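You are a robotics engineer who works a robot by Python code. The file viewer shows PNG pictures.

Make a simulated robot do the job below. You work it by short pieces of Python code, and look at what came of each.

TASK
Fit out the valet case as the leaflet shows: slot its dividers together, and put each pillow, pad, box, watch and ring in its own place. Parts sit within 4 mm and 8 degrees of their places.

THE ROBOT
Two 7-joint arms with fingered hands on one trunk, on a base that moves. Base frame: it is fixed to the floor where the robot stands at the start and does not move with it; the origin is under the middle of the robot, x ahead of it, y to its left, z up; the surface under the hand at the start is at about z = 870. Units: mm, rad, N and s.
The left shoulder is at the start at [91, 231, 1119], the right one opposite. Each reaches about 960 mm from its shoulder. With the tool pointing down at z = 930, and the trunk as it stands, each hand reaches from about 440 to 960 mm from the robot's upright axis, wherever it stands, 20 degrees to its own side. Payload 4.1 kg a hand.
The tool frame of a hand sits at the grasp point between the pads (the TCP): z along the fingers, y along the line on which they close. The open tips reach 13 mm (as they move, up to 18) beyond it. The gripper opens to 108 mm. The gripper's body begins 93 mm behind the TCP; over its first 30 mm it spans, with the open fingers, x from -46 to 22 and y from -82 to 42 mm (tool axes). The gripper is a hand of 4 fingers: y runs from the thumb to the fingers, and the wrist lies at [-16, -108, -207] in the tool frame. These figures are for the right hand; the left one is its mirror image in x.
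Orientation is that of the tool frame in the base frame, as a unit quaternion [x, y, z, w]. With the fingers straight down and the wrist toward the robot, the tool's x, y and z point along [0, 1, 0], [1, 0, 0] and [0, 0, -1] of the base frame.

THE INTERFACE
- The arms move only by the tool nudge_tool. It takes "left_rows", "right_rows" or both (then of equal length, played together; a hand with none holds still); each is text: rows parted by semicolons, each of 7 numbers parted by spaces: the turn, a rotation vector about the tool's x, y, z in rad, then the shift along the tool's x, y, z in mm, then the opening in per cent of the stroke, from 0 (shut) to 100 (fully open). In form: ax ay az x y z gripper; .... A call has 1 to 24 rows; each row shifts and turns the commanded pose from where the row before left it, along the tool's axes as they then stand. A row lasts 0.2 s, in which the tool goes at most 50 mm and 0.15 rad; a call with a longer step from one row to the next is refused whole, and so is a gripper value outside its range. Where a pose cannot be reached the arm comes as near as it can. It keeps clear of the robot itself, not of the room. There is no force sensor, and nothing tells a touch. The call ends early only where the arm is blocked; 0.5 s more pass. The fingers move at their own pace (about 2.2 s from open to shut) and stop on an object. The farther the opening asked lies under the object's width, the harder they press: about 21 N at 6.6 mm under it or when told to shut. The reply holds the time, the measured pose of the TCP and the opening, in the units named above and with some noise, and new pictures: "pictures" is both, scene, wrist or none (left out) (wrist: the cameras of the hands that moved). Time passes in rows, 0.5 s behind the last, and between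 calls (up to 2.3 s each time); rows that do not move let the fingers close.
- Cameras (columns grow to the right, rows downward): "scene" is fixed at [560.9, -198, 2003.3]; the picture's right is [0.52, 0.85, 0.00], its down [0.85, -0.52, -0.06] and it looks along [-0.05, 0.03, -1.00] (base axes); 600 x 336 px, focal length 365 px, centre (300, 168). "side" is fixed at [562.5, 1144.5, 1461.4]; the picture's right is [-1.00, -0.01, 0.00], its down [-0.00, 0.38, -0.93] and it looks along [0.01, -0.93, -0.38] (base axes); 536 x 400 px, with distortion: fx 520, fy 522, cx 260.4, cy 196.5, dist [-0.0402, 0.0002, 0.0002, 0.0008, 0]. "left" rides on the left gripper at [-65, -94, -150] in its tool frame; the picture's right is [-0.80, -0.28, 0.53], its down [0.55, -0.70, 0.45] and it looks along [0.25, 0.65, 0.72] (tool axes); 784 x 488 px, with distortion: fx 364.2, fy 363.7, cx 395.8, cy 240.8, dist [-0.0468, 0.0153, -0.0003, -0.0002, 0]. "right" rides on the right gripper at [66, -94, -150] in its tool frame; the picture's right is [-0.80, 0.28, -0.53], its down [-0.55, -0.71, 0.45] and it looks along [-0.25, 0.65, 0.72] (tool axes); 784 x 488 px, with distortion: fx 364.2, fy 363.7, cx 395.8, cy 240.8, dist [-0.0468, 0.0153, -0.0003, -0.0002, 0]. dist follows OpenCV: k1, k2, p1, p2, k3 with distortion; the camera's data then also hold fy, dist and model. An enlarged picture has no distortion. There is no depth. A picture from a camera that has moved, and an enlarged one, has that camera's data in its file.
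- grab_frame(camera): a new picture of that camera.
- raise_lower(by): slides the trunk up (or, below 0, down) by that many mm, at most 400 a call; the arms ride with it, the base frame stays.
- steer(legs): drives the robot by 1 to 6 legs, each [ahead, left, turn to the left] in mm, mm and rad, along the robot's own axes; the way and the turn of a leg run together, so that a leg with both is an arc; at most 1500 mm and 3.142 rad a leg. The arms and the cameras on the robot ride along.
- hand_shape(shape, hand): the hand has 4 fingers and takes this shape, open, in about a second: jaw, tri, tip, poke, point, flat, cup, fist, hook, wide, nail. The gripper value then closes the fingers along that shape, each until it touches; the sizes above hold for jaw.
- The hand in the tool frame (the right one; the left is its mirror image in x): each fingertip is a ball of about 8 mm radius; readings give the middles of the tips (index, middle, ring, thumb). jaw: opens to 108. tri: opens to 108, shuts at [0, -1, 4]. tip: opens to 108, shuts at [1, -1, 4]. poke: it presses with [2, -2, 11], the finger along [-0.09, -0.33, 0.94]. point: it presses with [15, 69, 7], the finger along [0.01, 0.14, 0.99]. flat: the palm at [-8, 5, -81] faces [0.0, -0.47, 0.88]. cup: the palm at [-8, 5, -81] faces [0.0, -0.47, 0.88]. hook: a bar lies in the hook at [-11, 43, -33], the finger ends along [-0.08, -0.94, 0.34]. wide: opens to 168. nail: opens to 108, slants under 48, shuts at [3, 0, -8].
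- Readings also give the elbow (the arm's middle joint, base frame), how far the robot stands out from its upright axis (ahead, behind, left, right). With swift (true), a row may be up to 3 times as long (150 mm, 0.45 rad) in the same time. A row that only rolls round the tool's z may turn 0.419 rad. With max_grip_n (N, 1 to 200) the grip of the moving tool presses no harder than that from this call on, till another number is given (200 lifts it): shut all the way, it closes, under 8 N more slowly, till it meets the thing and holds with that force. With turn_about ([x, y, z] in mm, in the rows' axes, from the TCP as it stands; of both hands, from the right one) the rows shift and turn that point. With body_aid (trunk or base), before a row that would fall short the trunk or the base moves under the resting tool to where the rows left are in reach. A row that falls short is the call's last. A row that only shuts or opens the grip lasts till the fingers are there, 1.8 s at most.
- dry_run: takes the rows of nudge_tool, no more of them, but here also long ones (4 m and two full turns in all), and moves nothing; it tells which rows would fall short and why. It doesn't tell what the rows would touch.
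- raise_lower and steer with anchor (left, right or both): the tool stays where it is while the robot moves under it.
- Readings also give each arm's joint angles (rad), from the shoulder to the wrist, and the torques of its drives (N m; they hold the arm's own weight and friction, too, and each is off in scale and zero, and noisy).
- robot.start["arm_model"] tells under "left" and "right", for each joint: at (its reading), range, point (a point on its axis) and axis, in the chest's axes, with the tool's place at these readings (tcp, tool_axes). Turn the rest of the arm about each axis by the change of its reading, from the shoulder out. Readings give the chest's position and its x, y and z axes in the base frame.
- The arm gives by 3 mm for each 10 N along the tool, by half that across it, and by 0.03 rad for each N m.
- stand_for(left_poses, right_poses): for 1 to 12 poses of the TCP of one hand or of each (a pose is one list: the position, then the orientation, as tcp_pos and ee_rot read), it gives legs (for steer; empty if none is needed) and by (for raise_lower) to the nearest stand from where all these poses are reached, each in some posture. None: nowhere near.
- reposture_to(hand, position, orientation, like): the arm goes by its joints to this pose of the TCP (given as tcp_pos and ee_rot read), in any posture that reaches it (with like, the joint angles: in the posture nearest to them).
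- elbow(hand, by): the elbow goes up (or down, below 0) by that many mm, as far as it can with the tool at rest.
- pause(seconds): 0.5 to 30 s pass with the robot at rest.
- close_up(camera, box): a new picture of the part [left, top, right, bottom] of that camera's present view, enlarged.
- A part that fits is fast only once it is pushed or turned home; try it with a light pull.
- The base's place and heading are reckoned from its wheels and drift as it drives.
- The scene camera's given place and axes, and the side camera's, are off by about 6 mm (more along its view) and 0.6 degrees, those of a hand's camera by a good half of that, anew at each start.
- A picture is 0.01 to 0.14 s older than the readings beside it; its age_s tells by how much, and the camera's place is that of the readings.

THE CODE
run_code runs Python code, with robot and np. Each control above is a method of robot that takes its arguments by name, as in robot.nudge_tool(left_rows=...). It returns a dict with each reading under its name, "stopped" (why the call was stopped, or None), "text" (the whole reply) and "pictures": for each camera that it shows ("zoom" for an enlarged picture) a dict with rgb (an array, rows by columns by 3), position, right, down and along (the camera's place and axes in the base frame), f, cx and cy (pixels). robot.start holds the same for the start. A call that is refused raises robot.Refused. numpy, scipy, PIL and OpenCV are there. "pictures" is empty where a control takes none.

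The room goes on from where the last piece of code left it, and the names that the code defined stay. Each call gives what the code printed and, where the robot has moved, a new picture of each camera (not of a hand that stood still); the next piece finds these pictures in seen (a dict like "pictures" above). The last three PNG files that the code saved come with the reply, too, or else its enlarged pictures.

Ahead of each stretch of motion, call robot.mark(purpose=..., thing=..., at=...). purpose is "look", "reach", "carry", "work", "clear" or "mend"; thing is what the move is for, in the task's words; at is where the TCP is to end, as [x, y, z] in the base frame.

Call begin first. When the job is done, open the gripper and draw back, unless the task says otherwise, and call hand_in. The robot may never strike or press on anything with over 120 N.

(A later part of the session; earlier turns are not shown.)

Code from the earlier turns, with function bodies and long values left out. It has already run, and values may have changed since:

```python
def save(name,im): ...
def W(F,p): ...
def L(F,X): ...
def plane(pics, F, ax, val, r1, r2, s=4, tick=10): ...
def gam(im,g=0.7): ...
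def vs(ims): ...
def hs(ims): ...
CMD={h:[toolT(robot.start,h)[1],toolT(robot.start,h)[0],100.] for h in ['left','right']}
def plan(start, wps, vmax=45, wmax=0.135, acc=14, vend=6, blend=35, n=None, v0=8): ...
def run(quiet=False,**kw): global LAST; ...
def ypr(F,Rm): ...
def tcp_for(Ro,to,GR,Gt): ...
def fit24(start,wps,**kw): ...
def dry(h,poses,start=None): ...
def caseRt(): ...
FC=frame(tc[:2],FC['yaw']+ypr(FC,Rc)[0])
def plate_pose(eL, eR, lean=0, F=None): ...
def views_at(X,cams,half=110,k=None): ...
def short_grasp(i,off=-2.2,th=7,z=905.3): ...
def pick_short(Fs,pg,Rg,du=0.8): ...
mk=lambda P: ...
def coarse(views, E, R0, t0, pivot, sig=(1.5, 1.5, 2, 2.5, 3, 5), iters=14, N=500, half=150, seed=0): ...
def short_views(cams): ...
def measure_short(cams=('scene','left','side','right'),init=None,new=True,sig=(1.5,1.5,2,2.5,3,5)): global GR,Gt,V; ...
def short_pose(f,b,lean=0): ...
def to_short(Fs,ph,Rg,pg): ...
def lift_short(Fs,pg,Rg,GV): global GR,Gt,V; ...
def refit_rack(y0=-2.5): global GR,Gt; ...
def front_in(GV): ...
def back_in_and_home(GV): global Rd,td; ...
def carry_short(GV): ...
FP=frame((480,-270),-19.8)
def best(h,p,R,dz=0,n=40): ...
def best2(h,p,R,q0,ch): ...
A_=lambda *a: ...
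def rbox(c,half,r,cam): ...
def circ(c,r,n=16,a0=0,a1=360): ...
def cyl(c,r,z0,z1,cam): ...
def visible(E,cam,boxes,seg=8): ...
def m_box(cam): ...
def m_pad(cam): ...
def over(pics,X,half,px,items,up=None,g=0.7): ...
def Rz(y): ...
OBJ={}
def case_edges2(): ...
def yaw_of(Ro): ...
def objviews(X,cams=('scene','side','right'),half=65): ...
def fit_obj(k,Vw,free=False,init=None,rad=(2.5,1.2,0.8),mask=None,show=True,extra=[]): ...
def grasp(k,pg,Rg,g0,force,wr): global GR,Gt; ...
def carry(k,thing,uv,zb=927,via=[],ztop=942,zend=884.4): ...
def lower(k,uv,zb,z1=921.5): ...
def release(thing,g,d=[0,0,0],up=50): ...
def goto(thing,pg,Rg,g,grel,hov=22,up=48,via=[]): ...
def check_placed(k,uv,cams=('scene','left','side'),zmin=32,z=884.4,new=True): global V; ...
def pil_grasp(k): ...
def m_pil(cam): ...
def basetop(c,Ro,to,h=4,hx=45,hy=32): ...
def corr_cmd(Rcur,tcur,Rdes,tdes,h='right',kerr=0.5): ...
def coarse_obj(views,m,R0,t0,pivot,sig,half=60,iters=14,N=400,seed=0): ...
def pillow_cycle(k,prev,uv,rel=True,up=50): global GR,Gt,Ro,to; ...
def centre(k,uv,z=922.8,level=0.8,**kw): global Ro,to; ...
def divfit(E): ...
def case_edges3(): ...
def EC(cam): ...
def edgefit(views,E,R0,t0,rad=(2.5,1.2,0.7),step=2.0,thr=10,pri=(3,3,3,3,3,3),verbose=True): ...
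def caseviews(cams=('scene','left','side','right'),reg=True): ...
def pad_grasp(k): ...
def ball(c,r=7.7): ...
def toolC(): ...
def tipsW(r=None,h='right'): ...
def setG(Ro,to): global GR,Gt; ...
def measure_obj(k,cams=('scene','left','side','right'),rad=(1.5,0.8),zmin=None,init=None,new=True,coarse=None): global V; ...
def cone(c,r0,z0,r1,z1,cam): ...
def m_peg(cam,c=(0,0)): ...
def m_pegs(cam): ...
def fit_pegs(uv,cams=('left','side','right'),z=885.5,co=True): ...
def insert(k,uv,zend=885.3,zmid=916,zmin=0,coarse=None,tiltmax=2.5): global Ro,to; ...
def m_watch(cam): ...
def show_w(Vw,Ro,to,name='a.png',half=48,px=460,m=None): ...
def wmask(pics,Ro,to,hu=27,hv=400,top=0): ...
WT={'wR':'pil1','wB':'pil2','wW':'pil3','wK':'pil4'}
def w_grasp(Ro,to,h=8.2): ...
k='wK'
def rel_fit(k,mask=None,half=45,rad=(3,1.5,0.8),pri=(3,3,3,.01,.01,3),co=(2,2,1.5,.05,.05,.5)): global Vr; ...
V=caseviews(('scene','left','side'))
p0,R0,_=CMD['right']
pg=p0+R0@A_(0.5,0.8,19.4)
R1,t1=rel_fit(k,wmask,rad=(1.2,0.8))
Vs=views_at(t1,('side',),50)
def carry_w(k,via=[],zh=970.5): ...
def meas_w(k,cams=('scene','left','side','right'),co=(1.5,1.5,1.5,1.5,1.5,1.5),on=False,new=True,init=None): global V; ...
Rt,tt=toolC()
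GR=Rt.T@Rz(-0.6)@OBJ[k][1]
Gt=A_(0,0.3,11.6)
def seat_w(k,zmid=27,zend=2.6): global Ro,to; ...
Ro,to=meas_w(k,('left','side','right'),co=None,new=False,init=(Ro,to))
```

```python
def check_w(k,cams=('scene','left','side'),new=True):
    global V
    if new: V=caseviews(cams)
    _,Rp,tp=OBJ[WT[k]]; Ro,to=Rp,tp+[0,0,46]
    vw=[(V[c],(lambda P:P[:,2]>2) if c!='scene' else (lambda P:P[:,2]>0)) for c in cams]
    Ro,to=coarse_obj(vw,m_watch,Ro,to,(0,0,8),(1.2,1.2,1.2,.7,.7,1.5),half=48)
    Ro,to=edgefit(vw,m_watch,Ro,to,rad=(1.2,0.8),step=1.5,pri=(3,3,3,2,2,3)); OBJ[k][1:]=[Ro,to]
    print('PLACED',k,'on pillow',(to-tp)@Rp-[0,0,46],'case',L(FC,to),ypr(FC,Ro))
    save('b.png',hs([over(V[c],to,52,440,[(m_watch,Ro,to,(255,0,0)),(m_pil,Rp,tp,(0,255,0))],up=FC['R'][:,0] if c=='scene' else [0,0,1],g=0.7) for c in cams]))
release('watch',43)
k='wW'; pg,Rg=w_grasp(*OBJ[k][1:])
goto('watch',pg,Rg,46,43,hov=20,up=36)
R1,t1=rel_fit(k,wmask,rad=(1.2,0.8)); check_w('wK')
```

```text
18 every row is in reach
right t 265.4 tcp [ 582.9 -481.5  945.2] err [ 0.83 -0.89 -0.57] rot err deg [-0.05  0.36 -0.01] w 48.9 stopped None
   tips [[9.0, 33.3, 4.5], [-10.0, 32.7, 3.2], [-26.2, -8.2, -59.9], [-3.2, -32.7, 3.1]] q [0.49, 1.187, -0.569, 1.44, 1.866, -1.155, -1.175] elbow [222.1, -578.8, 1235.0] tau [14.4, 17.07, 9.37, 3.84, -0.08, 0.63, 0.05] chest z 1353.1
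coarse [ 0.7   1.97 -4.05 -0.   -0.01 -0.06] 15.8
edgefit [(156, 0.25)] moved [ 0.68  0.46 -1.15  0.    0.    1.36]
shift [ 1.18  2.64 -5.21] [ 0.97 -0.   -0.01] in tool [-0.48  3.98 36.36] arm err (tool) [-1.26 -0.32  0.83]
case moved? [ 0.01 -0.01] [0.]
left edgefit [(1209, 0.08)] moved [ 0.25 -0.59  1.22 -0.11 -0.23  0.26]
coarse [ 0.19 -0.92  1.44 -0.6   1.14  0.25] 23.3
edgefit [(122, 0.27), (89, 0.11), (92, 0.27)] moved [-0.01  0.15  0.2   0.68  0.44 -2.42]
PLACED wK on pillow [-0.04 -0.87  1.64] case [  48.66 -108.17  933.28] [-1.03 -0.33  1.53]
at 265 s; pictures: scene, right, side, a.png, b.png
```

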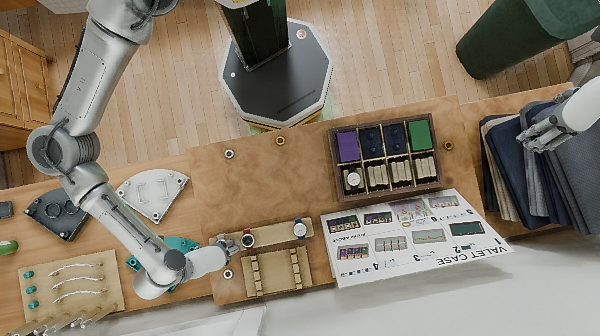

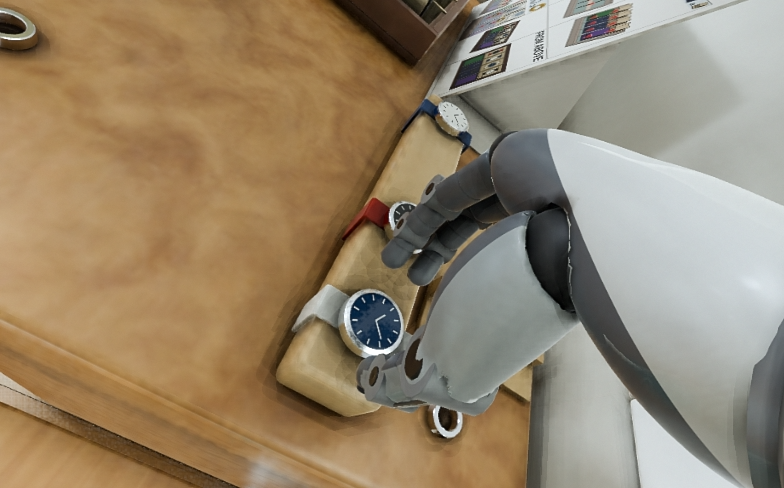

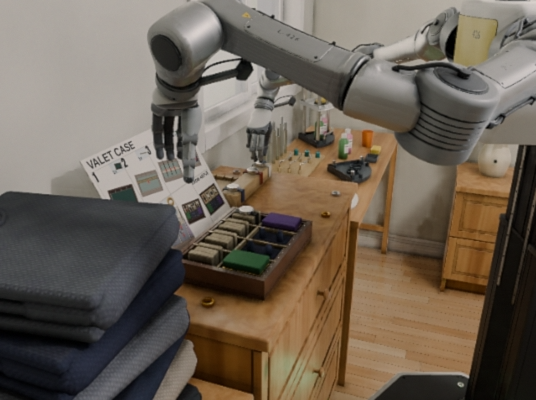

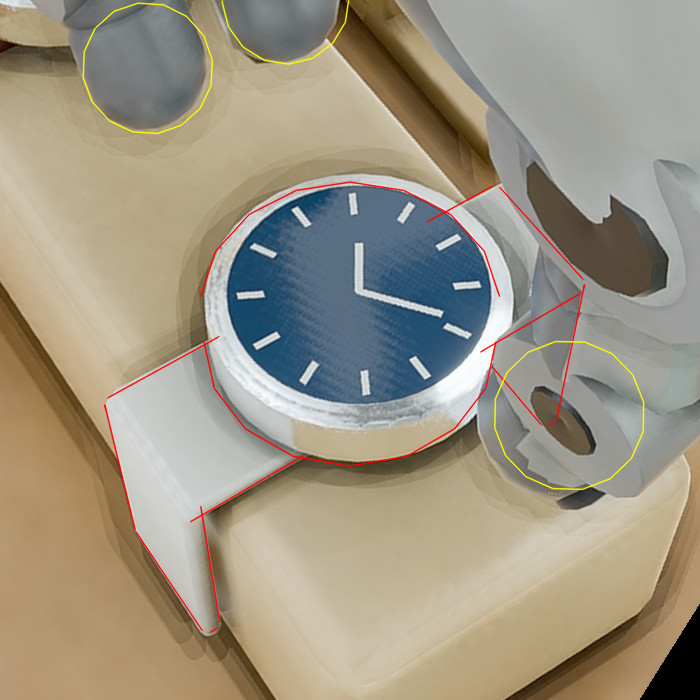

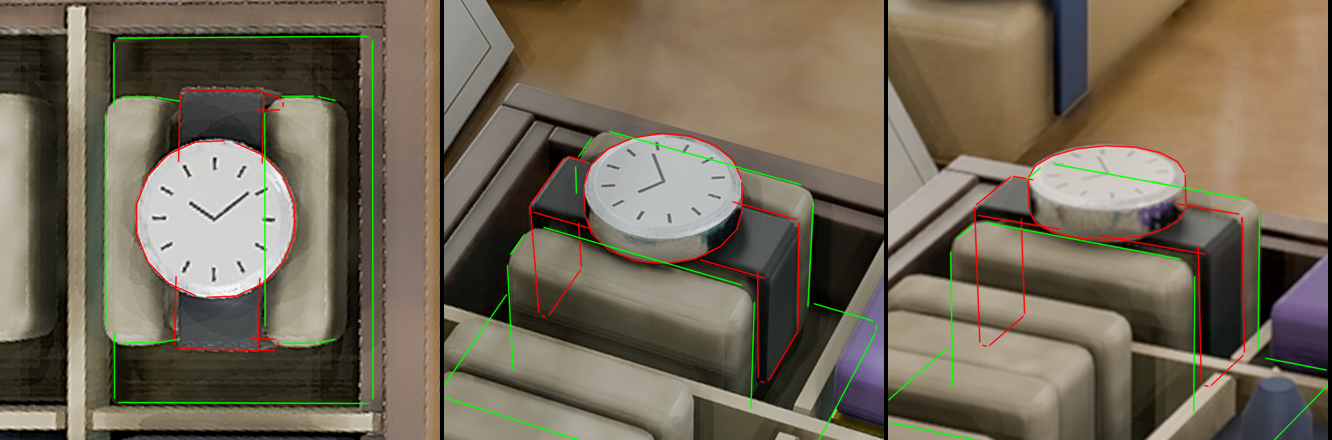

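```python
_,Rp,tp=OBJ['pil2']; F=dict(o=tp*[1,1,0],R=Rp,yaw=yaw_of(Rp))
ims=[gam(plane(V[c],F,'v',-11.2,(920,940),(-36,36),11,tick=2),0.7) for c in('left','side')]
_,Rp,tp=OBJ['pil4']; F=dict(o=tp*[1,1,0],R=Rp,yaw=yaw_of(Rp))
ims2=[gam(plane(V[c],F,'v',9.1,(925,948),(-36,36),11,tick=2),0.6) for c in('left','side')]
save('a.png',vs([hs(ims),hs(ims2)]))
print(OBJ['pil2'][2],OBJ['pil4'][2])
save('c.png',hs([over(V[c],OBJ['wK'][2],42,760,[],up=[0,0,1],g=0.55) for c in('left','side')]))
```

```text
[668.58  82.4  885.54] [615.5  -48.72 885.64]
at 265 s; pictures: a.png, c.png
```

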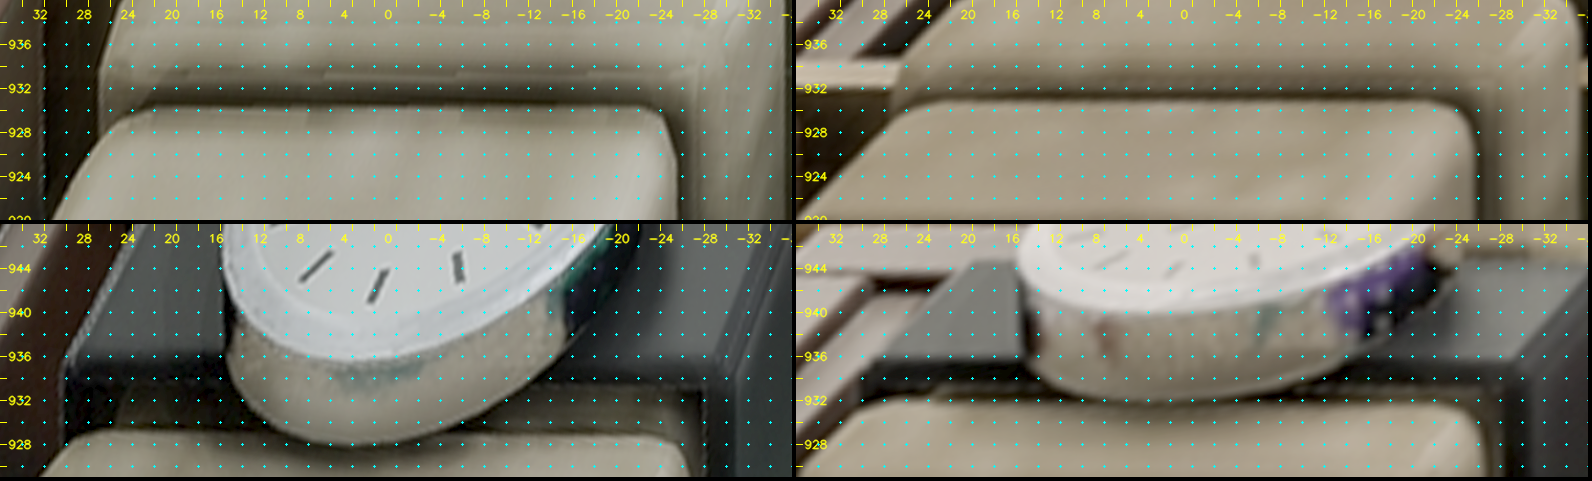

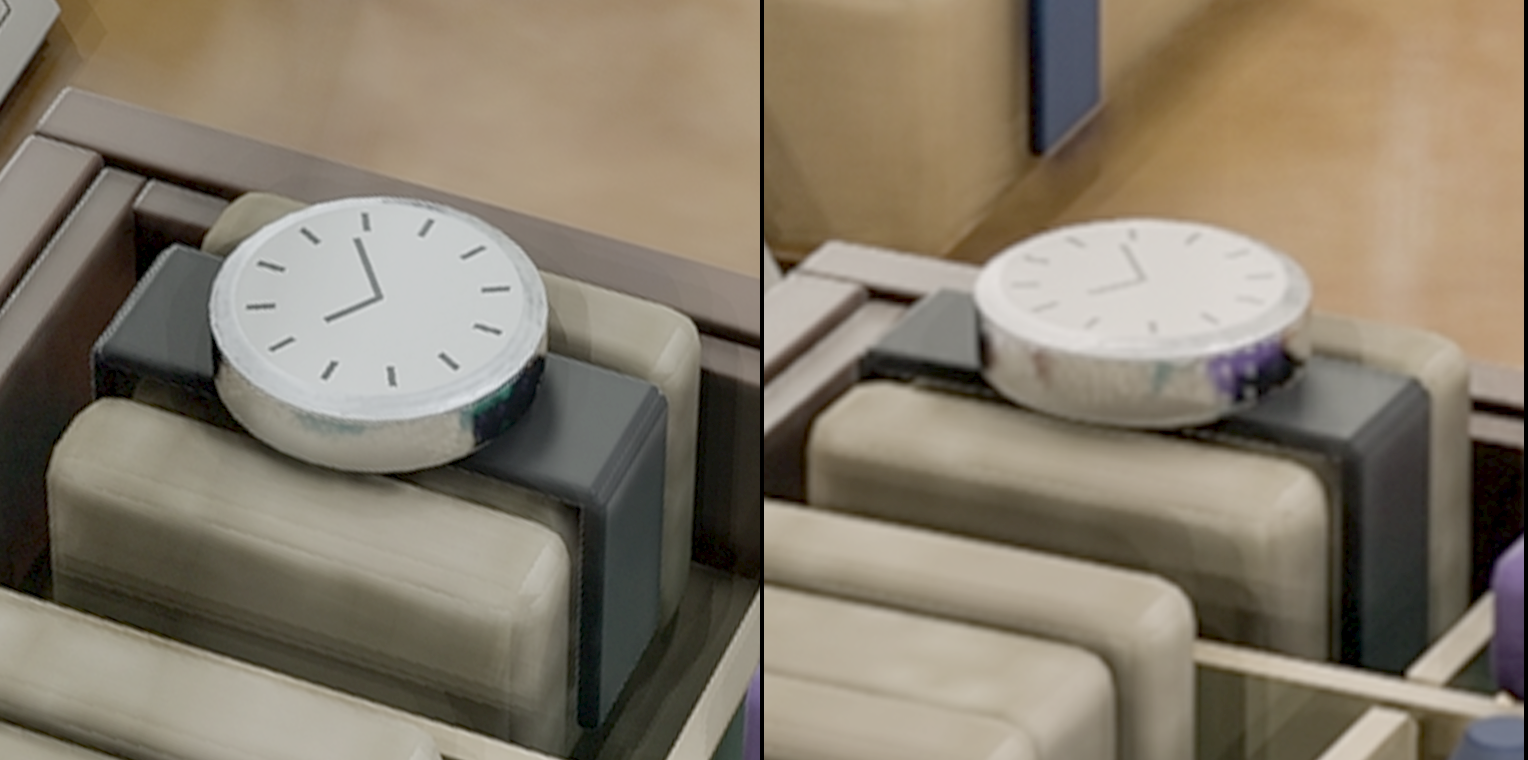

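```python
m_watch0=m_watch
DARK=False
def m_watch(cam):
    return m_watch0(cam)+(circ((0,0,12.3),15.75,16) if DARK else [])
for w in WT: OBJ[w][0]=m_watch
DARK=True
_,Ro,to=OBJ[k]; sv=to.copy(); OBJ[k][2]=to+[0,0,1.8]
R1,t1=rel_fit(k,wmask,rad=(1.2,0.8),co=(1.5,1.5,0.8,.05,.05,.5)); OBJ[k][2]=sv
```

```text
coarse [ 0.28 -0.51 -1.05 -0.01  0.04  0.07] 21.5
edgefit [(212, 0.1)] moved [ 0.17  0.11 -0.31  0.    0.    0.32]
shift [ 0.41 -0.35 -1.36] [ 0.5  -0.01  0.04] in tool [ 0.33  0.97 30.73] arm err (tool) [-1.26 -0.32  0.83]
at 265 s; pictures: a.png
```

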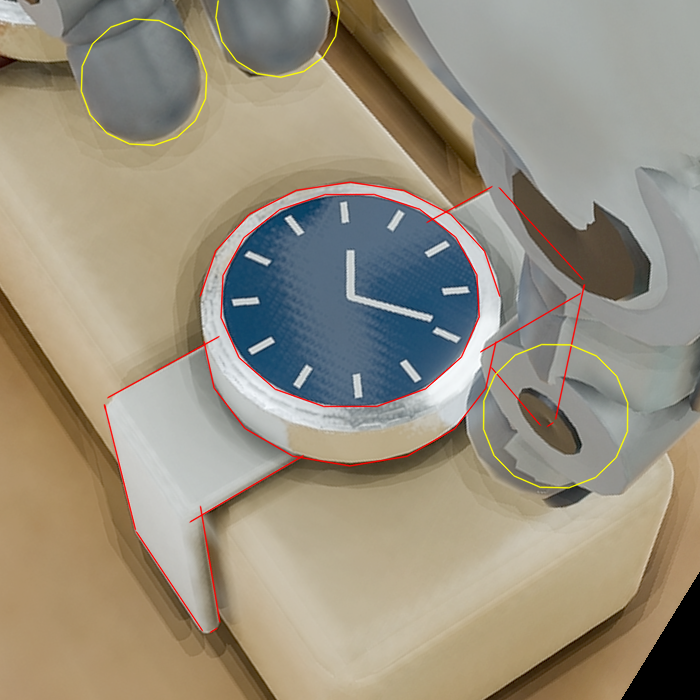

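```python
def grasp_w(k,t1):
    global GR,Gt
    Rt,tt=toolC(); it=Rt.T@(t1-tt); p0,R0,_=CMD['right']
    pg=p0+R0@A_(0.7*(it[0]+0.2),0.7*(it[1]-0.5),0); pg[2]=0.5*(p0[2]-(it[2]-9.8))+0.5*(OBJ[k][2][2]+12.3); print('pg',pg)
    grasp(k,pg,R0,46,11,(24,40))
    sv=OBJ[k][2].copy(); OBJ[k][2]=t1.copy(); R1,t2=rel_fit(k,wmask,rad=(1.2,0.8),co=(1.5,1.5,1,.05,.05,.7)); OBJ[k][2]=sv
    Rt,tt=toolC(); GR=Rt.T@R1; Gt=Rt.T@(t2-tt)+[-0.6,0.8,1.6]; print((tipsW()-t2)@R1)
grasp_w(k,t1)
```

```text
pg [ 581.83 -480.17  925.46]
right t 267.2 tcp [ 579.3 -481.   926.9] err [-2.53 -0.83  1.44] rot err deg [-0.17  0.38 -0.03] w 36.7 stopped None
   tips [[9.5, 25.4, 3.9], [-9.5, 25.1, 4.8], [-26.2, -8.2, -59.9], [-1.7, -26.8, 3.3]] q [0.478, 1.161, -0.576, 1.414, 1.85, -1.141, -1.199] elbow [225.1, -570.2, 1227.3] tau [14.4, 16.55, 8.91, 4.35, -0.02, 0.49, 0.07] chest z 1353.1
coarse [-1.47 -1.66 -0.14  0.01  0.02 -1.3 ] 18.1
edgefit [(193, 0.17)] moved [ 0.11 -0.06  0.12  0.    0.    0.25]
shift [-1.34 -1.68 -0.02] [-0.91  0.01  0.02] in tool [-1.91 -0.03 10.7 ] arm err (tool) [ 2.03 -1.37  0.57]
[[-11.95  25.2    6.71]
 [  7.05  25.32   5.74]
 [ 24.76  -7.24  70.54]
 [  0.42 -26.73   7.55]]
at 267 s; pictures: scene, right, side, a.png
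```

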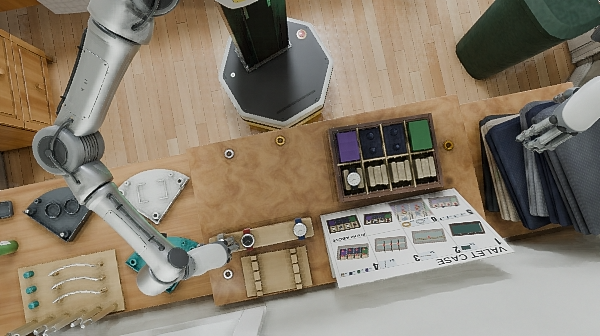

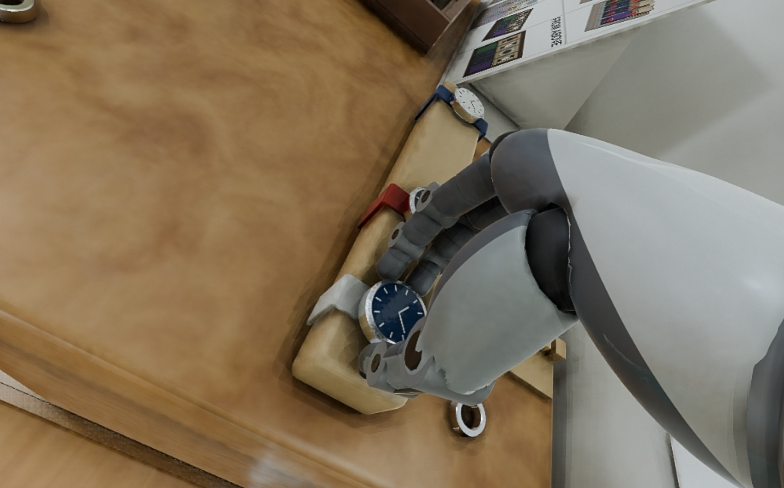

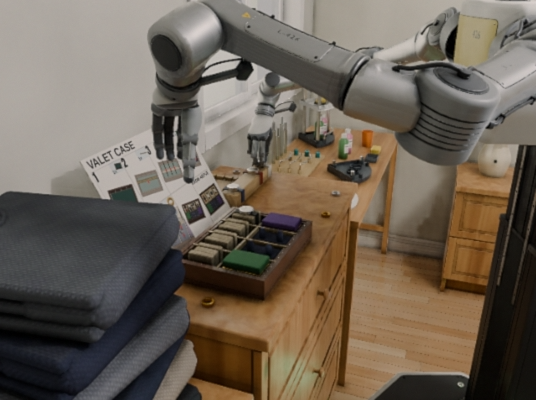

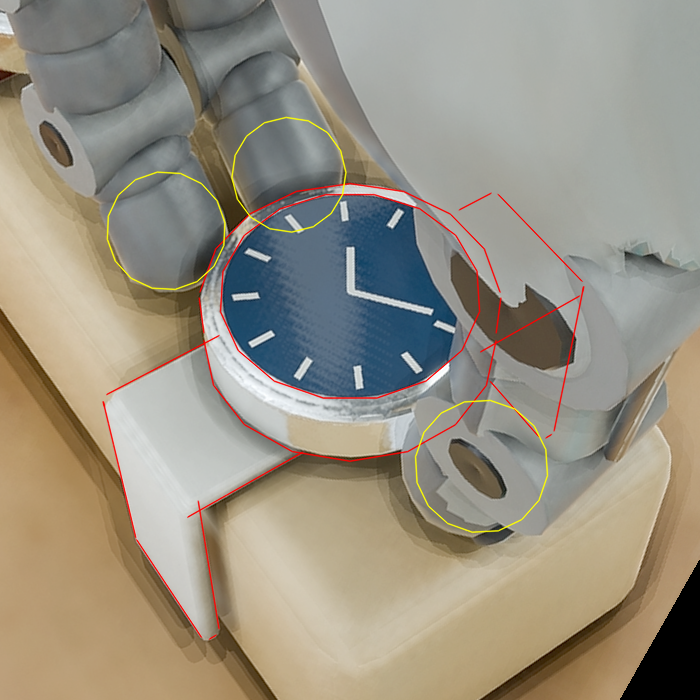

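```python
sv=OBJ[k][2].copy(); OBJ[k][2]=t1.copy(); R1,t2=rel_fit(k,wmask,rad=(1.2,0.8),co=(1.5,1.5,1,.05,.05,.7)); OBJ[k][2]=sv
Vs=views_at(t1,('side',),50); save('b.png',over(Vs['side'],t1+[0,0,5],45,700,[(m_watch,*OBJ[k][1:],(255,0,0))],up=[0,0,1]))
```

```text
coarse [-1.46 -1.67 -0.14  0.    0.   -1.06] 18.1
edgefit [(192, 0.16)] moved [ 0.19  0.04 -0.    0.    0.    0.29]
shift [-1.29 -1.57 -0.14] [-0.65  0.    0.  ] in tool [-1.96  0.09 10.83] arm err (tool) [ 2.03 -1.37  0.57]
at 267 s; pictures: a.png, b.png
```

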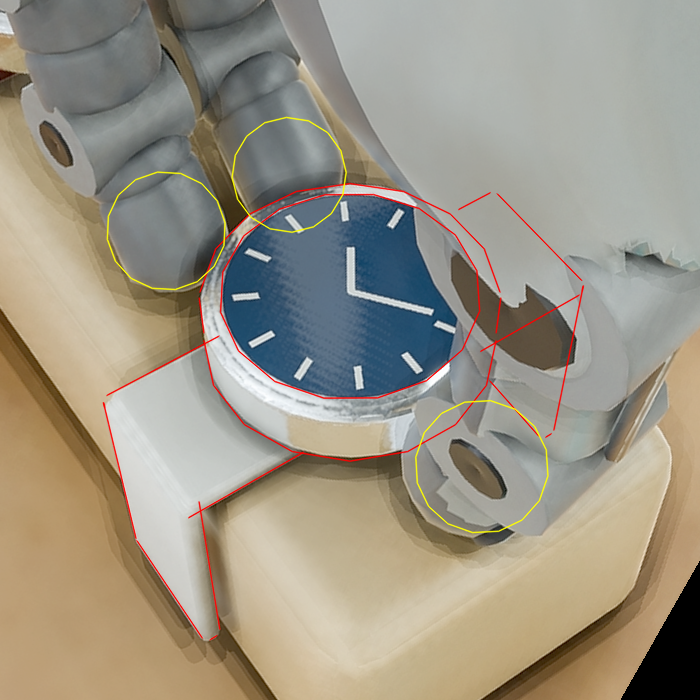

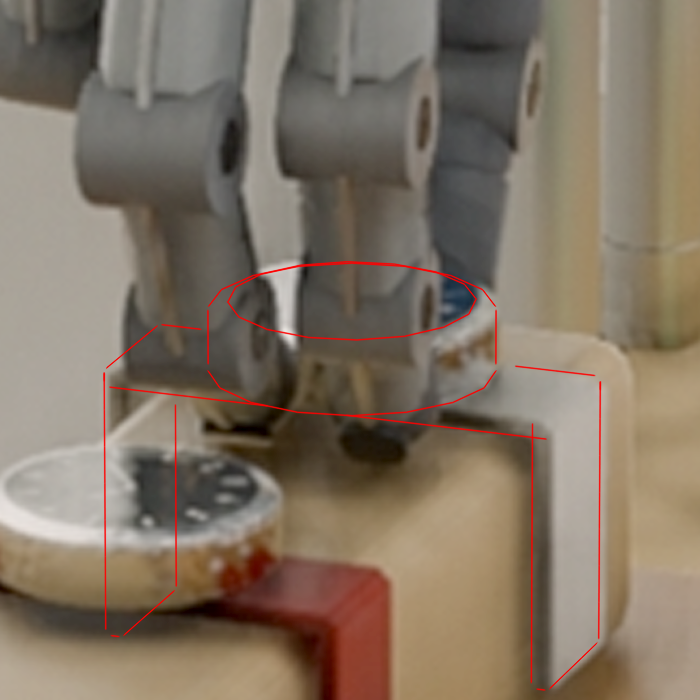

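```python
p0,R0,_=CMD['right']; p1=p0+[0,0,1.5]+R0@A_(-0.6,0,0)
r=run(right=[[p1,R0,0]]*4)
sv=OBJ[k][2].copy(); OBJ[k][2]=t1.copy(); R1,t2=rel_fit(k,wmask,rad=(1.2,0.8),co=(1.5,1.5,1,.05,.05,.7)); OBJ[k][2]=sv; print((tipsW()-t2)@R1)
```

```text
right t 268.6 tcp [ 581.1 -480.6  926.5] err [-1.3  -0.23 -0.46] rot err deg [-0.05  0.36 -0.01] w 28.2 stopped None
   tips [[9.1, 20.7, 4.1], [-9.8, 23.9, 3.7], [-27.0, -6.9, -68.0], [-2.8, -24.0, 2.3]] q [0.482, 1.159, -0.574, 1.414, 1.85, -1.143, -1.197] elbow [224.4, -570.4, 1226.2] tau [14.93, 16.87, 9.53, 4.48, -0.03, 0.41, 0.05] chest z 1353.1
coarse [ 0.16  1.13  0.89  0.01  0.07 -0.83] 15.0
edgefit [(191, 0.29)] moved [ 0.26 -0.08  0.11  0.    0.   -0.43]
shift [0.42 1.14 1.01] [-0.83  0.01  0.07] in tool [-1.8  -0.07 10.71] arm err (tool) [0.74 1.45 1.03]
[[-11.29  20.56   6.59]
 [  7.54  24.15   6.91]
 [ 25.63  -6.09  78.63]
 [  1.52 -23.88   8.47]]
at 269 s; pictures: scene, right, side, a.png
```

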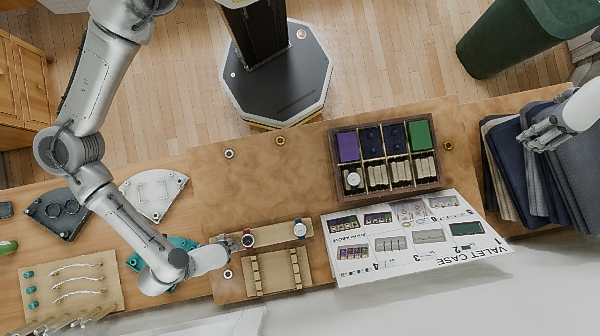

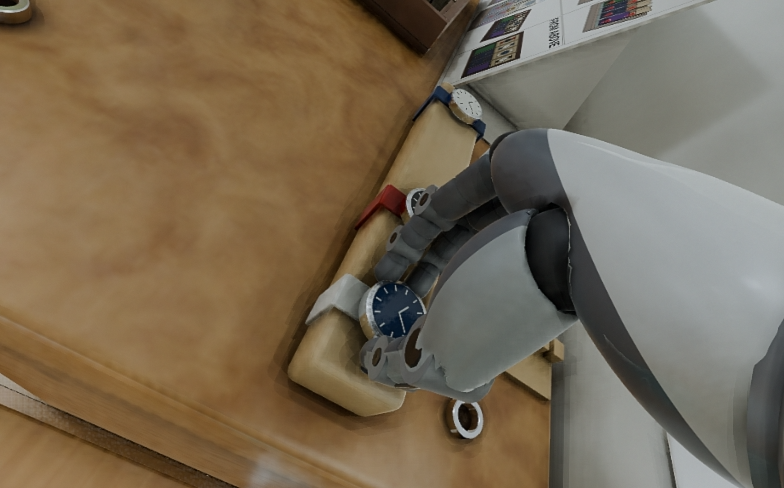

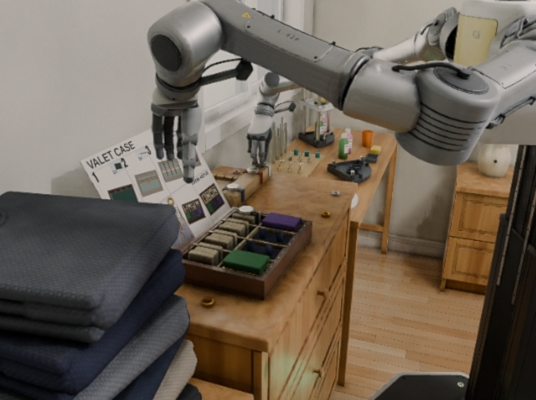

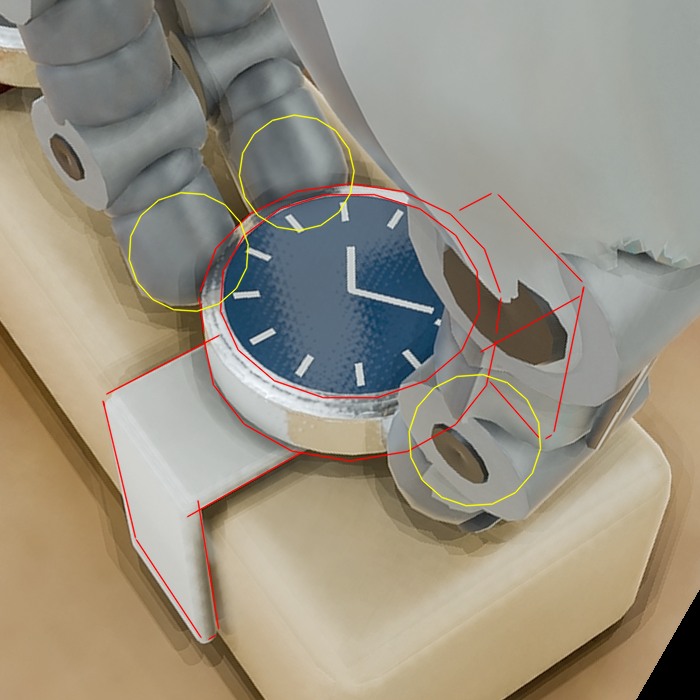

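```python
Rt,tt=toolC(); GR=Rt.T@R1; Gt=Rt.T@(t2-tt)+[-0.6,0.8,1.6]
carry_w(k,zh=971.5); Ro,to=meas_w(k,('left','side','right'))
```

```text
23 every row is in reach
right t 274.5 tcp [639.1  16.6 983.1] err [-1.83 -0.95 -0.72] rot err deg [-0.09  0.12  0.27] w 28.4 stopped None
   tips [[9.7, 19.6, 4.2], [-10.0, 22.9, 3.8], [-27.0, -3.8, -70.9], [-2.8, -24.0, 2.3]] q [0.906, 0.522, -0.986, 1.688, 1.072, -1.052, -0.044] elbow [396.5, -358.2, 1169.2] tau [21.21, 3.43, 9.37, 5.84, -0.82, 1.02, 0.0] chest z 1352.8
left edgefit [(1141, 0.11)] moved [ 1.14 -0.45  1.17 -0.05 -0.36  0.13]
right edgefit [(851, 0.04)] moved [-0.45 -0.57  0.85 -0.22  0.17  0.2 ]
coarse [ 0.31  0.11 -0.16 -1.23  1.19  0.87] 43.8
edgefit [(201, 0.17), (197, 0.23), (197, 0.15)] moved [ 0.06 -0.11 -0.05  1.3   0.14 -0.47]
wW on pillow [ 0.55 -2.13 37.86] ypr [ 0.99 -0.69  1.52] leg ends [-29.63  -3.05] [28.94 -2.05] tips [[-12.71  18.84   8.15]
 [  6.94  22.32   9.03]
 [  0.16 -24.65  10.06]] arm err [ 0.3  -1.98 -1.63]
at 275 s; pictures: scene, right, side, a.png
```

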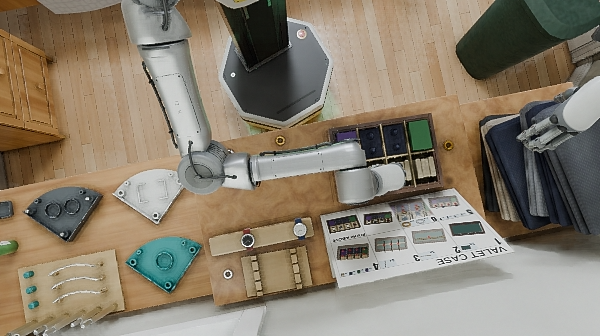

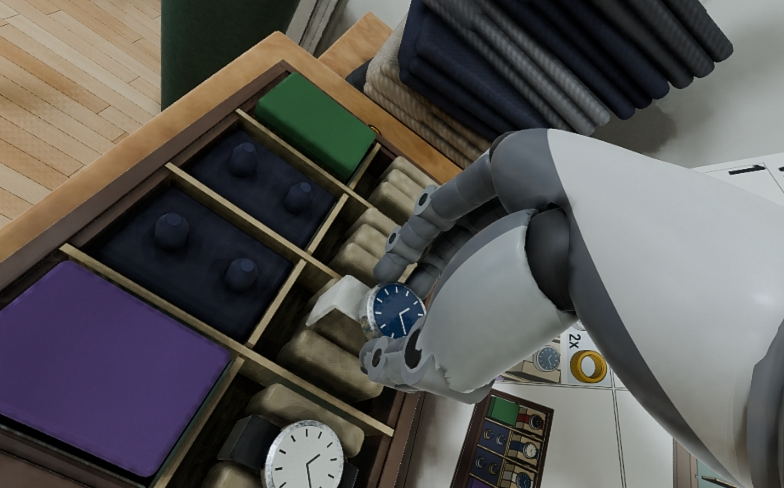

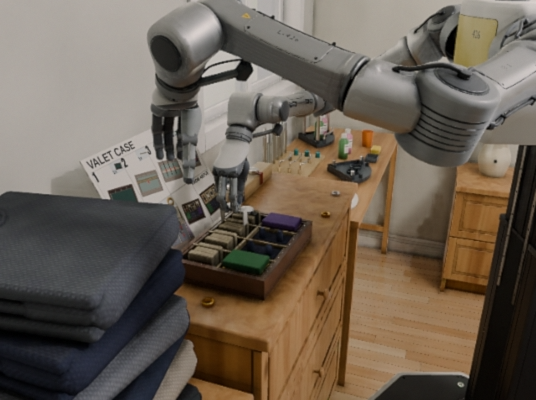

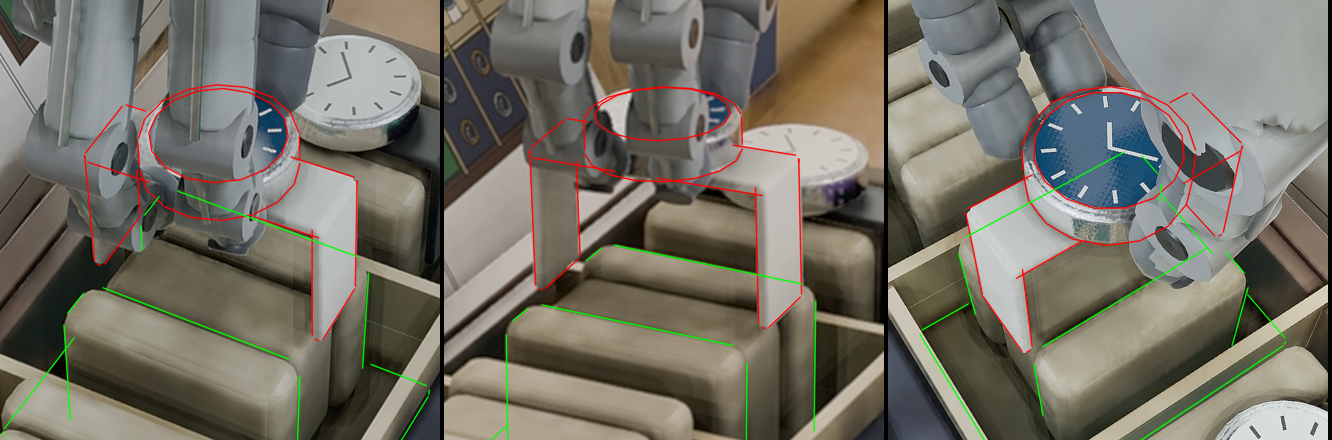

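```python
print(seat_w(k,zend=2.3))
```

```text
left edgefit [(1134, 0.11)] moved [ 1.19 -0.41  1.21 -0.04 -0.34  0.12]
right edgefit [(814, 0.04)] moved [-0.43  0.    0.69 -0.13  0.23  0.08]
coarse [-0.13 -0.45  0.5  -0.01 -1.3   1.01] 41.9
edgefit [(195, 0.14), (185, 0.26), (198, 0.12)] moved [ 0.08 -0.05  0.1   0.59  0.28 -0.35]
wW on pillow [ 0.29  0.15 27.32] ypr [ 0.94 -0.53  0.64] leg ends [-29.38  -0.65] [29.21  0.3 ] tips [[-12.44  19.52   7.68]
 [  6.78  22.43   8.09]
 [ -0.16 -24.14   9.55]] arm err [-0.17 -1.61 -1.92]
right t 277.5 tcp [640.2  19.  947.4] err [-1.5  -0.75 -0.54] rot err deg [-0.09  0.12  0.25] w 29.2 stopped None
   tips [[9.7, 19.6, 4.2], [-10.6, 22.7, 3.8], [-27.0, -3.8, -70.9], [-2.8, -24.0, 2.3]] q [0.871, 0.49, -1.011, 1.63, 1.033, -1.005, -0.063] elbow [388.3, -350.6, 1152.0] tau [21.11, 3.23, 9.22, 5.82, -0.92, 1.12, -0.03] chest z 1352.8
left edgefit [(1127, 0.11)] moved [ 1.11 -0.51  1.15 -0.06 -0.36  0.12]
right edgefit [(703, 0.03)] moved [-1.83  0.31  1.16 -0.09  0.18  0.07]
coarse [ 1.63  0.71 -0.74 -1.15 -0.17  0.44] 26.3
edgefit [(139, 0.14), (127, 0.26), (157, 0.17)] moved [-0.02 -0.19  0.24  0.59  0.09 -1.95]
wW on pillow [0.49 0.01 2.92] ypr [ 0.29 -1.29  0.68] leg ends [-29.21  -0.89] [29.38 -0.61] tips [[-14.37  18.87   8.46]
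 [  5.91  22.1    9.02]
 [ -1.59 -24.67   9.69]] arm err [-1.46 -2.04 -0.77]
True
at 278 s; pictures: scene, right, side, a.png
```

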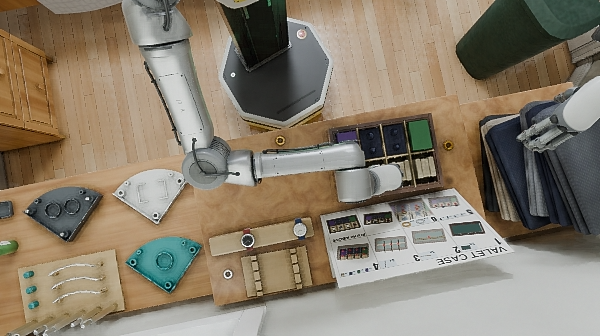

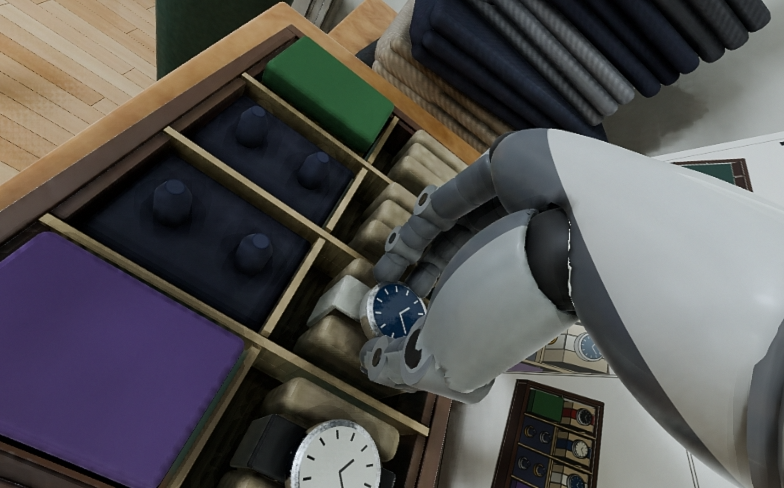

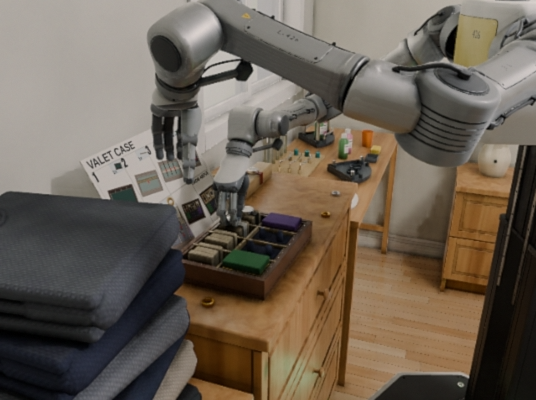

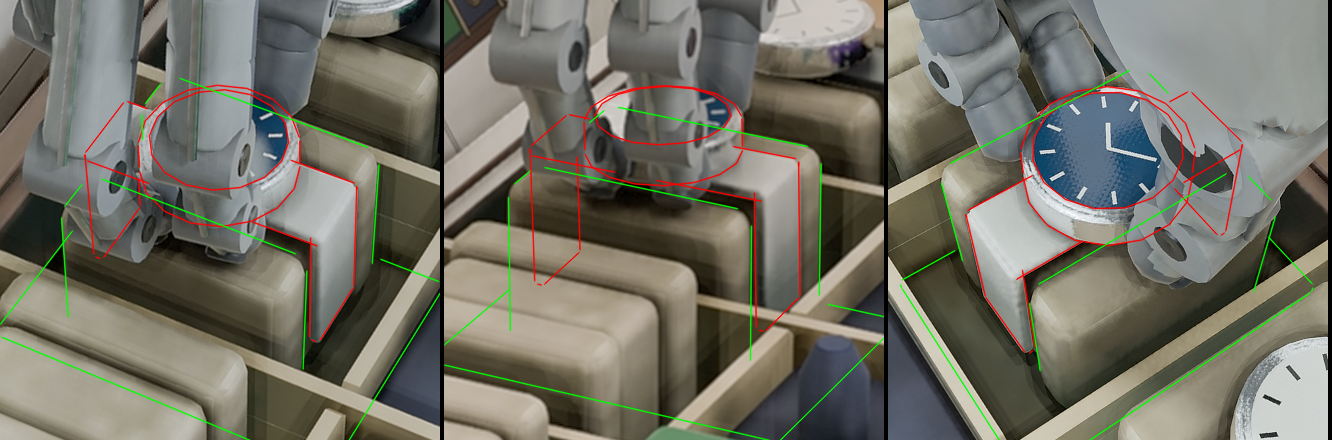

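```python
release('watch',43)
VW=views_at(W(FP,[167.5,-7,905]),('scene','side'),half=125)
for w in('wB','wR'):
    DARK=(w=='wR'); _,Ro,to=OBJ[w]
    Ro,to=edgefit([(VW[c],wmask(VW[c],Ro,to)) for c in VW],m_watch,Ro,to,rad=(2,1.0,0.7),step=1.5,pri=(3,3,3,.01,.01,4))
    OBJ[w]=[m_watch,Ro,to]; print(w,L(FP,to),ypr(FP,Ro))
k='wB'; pg,Rg=w_grasp(*OBJ[k][1:])
goto('watch',pg,Rg,46,43,hov=20,up=36,via=[(W(FP,[125,125,981]),Rg,46,42)])
DARK=True; check_w('wW'); DARK=False
sv=OBJ[k][2].copy(); OBJ[k][2]=sv+[0,0,1.2]; R1,t1=rel_fit(k,wmask,rad=(1.2,0.8),co=(1.5,1.5,0.9,.05,.05,.5)); OBJ[k][2]=sv
```

```text
edgefit [(186, 0.15), (11, 0.25)] moved [-0.05  0.05  1.39  0.    0.    0.01]
wB [167.36  70.78 914.99] [0.02 0.   0.  ]
edgefit [(239, 0.2), (195, 0.12)] moved [-0.03  0.12  0.22  0.    0.    0.13]
wR [167.57 -84.89 913.78] [0.09 0.   0.  ]
14 every row is in reach
right t 283.1 tcp [ 659.5 -261.8  945.7] err [-1.26 -0.99 -1.29] rot err deg [ 0.02  0.11 -0.15] w 49.2 stopped None
   tips [[9.9, 32.5, 3.5], [-9.8, 32.0, 4.5], [-27.4, -7.0, -59.8], [-2.9, -33.1, 2.9]] q [0.733, 0.918, -0.806, 1.574, 1.541, -1.012, -0.686] elbow [317.7, -499.5, 1204.3] tau [18.99, 9.96, 9.31, 4.76, -0.49, 0.94, -0.03] chest z 1354.4
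case moved? [ 0.   -0.01] [0.]
left edgefit [(1213, 0.08)] moved [ 1.79 -0.22  0.75 -0.01 -0.21  0.36]
coarse [ 0.76 -0.17  1.   -0.24  0.61  1.  ] 49.2
edgefit [(182, 0.18), (163, 0.12), (158, 0.21)] moved [ 0.02 -0.1  -0.01 -0.1  -0.73 -0.25]
PLACED wW on pillow [ 0.72 -0.29  0.99] case [ 50.1  -35.88 932.79] [ 0.78 -0.14  0.2 ]
coarse [-0.74 -1.3  -1.6  -0.    0.02  0.29] 15.3
edgefit [(153, 0.14)] moved [ 0.32  0.37 -0.6   0.    0.    0.98]
shift [-0.57 -0.84 -2.2 ] [ 0.88 -0.    0.02] in tool [-0.17  1.77 31.28] arm err (tool) [ 0.22 -1.68  1.72]
at 283 s; pictures: scene, right, side, b.png, a.png
```

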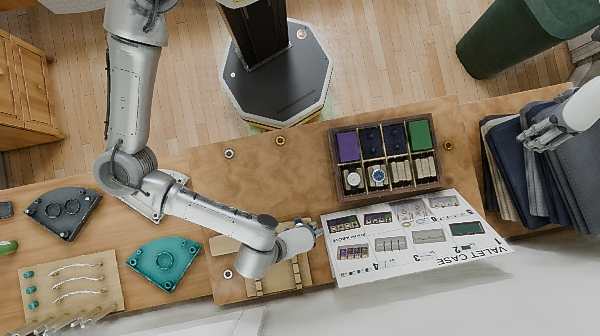

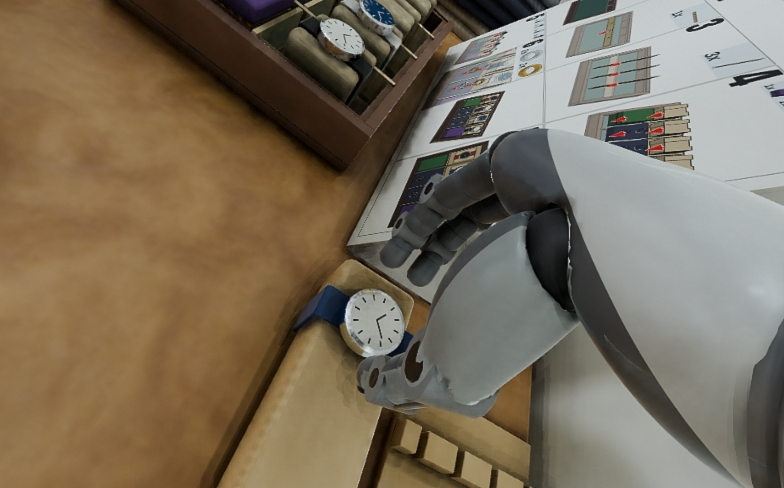

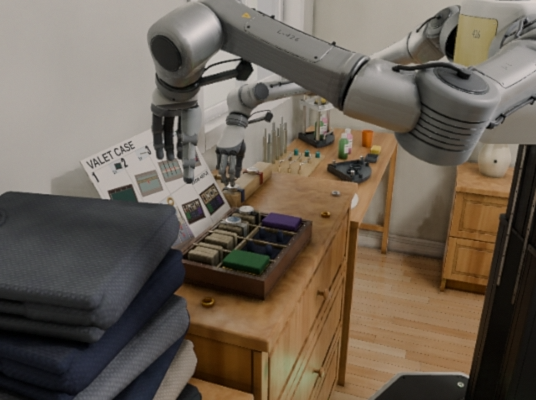

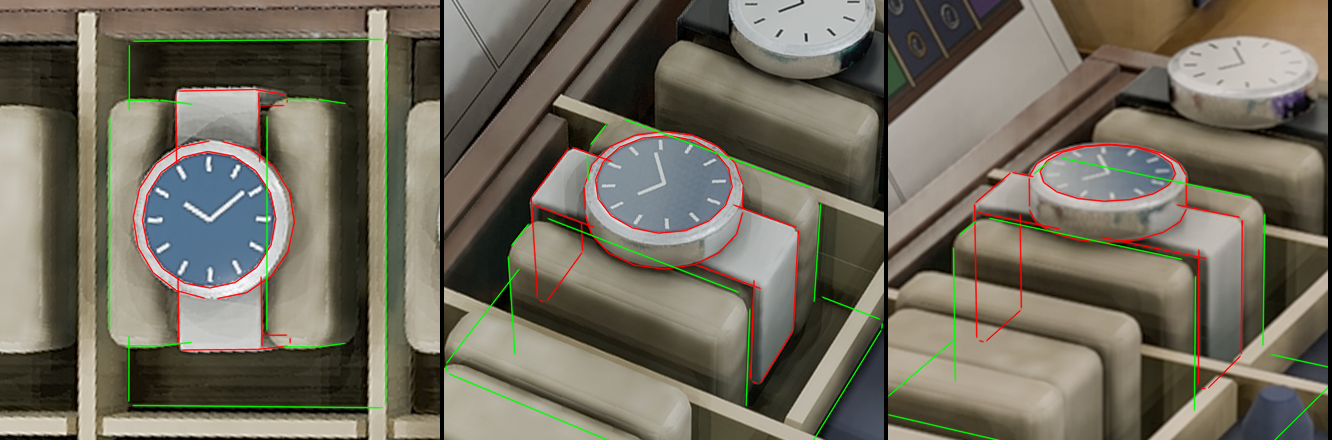

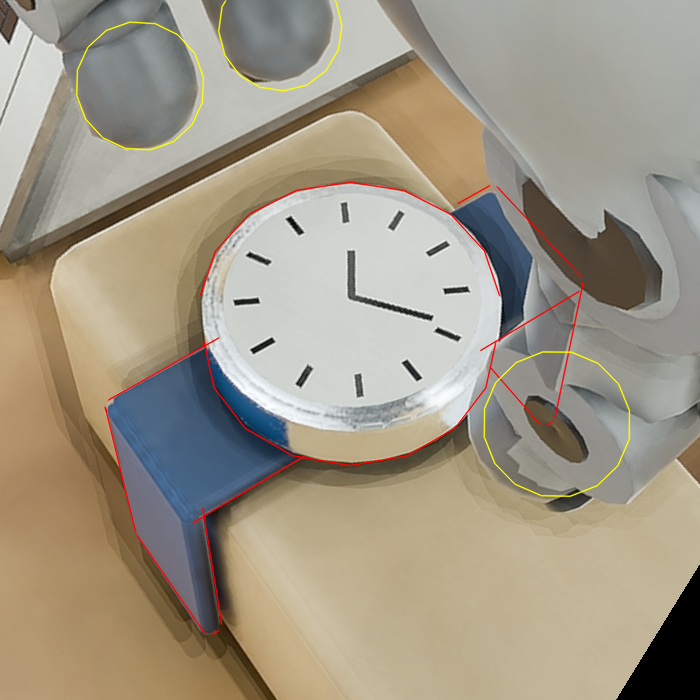

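```python
OBJ[k][2][2]=913.65
def grasp_w(k,t1,z=926.7):
    global GR,Gt
    Rt,tt=toolC(); it=Rt.T@(t1-tt); p0,R0,_=CMD['right']
    pg=p0+R0@A_(0.7*(it[0]-0.2),0.7*(it[1]-0.5),0); pg[2]=z; print('pg',pg)
    grasp(k,pg,R0,46,11,(24,33.5))
    sv=OBJ[k][2].copy(); OBJ[k][2]=t1.copy(); R1,t2=rel_fit(k,wmask,rad=(1.2,0.8),co=(1.5,1.5,1,.05,.05,.7)); OBJ[k][2]=sv
    Rt,tt=toolC(); GR=Rt.T@R1; Gt=Rt.T@(t2-tt)+[-0.6,0.8,1.6]; print((tipsW()-t2)@R1)
grasp_w(k,t1)
```

```text
pg [ 661.31 -260.06  926.7 ]
right t 285.5 tcp [ 659.3 -261.5  925.4] err [-2.01 -1.44 -1.3 ] rot err deg [ 0.02  0.11 -0.15] w 32.5 stopped None
   tips [[9.6, 21.3, 2.9], [-8.6, 22.9, 3.6], [-26.5, -6.5, -61.4], [-2.1, -26.2, 3.0]] q [0.719, 0.894, -0.815, 1.538, 1.532, -0.995, -0.716] elbow [316.7, -492.4, 1193.9] tau [19.38, 9.84, 9.79, 4.78, -0.36, 1.02, 0.04] chest z 1354.4
coarse [-1.44 -4.19  1.92  0.01  0.04 -1.12] 11.9
edgefit [(137, 0.11)] moved [-0.16 -0.29  0.02  0.    0.   -0.57]
shift [-1.49 -4.52  1.94] [-1.43  0.01  0.04] in tool [ 0.42 -2.4  10.51] arm err (tool) [ 1.47 -2.93  0.28]
[[ -9.75  23.47   7.6 ]
 [  8.41  25.52   6.85]
 [ 27.2   -3.3   71.85]
 [  3.13 -23.72   7.55]]
at 285 s; pictures: scene, right, side, a.png
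```

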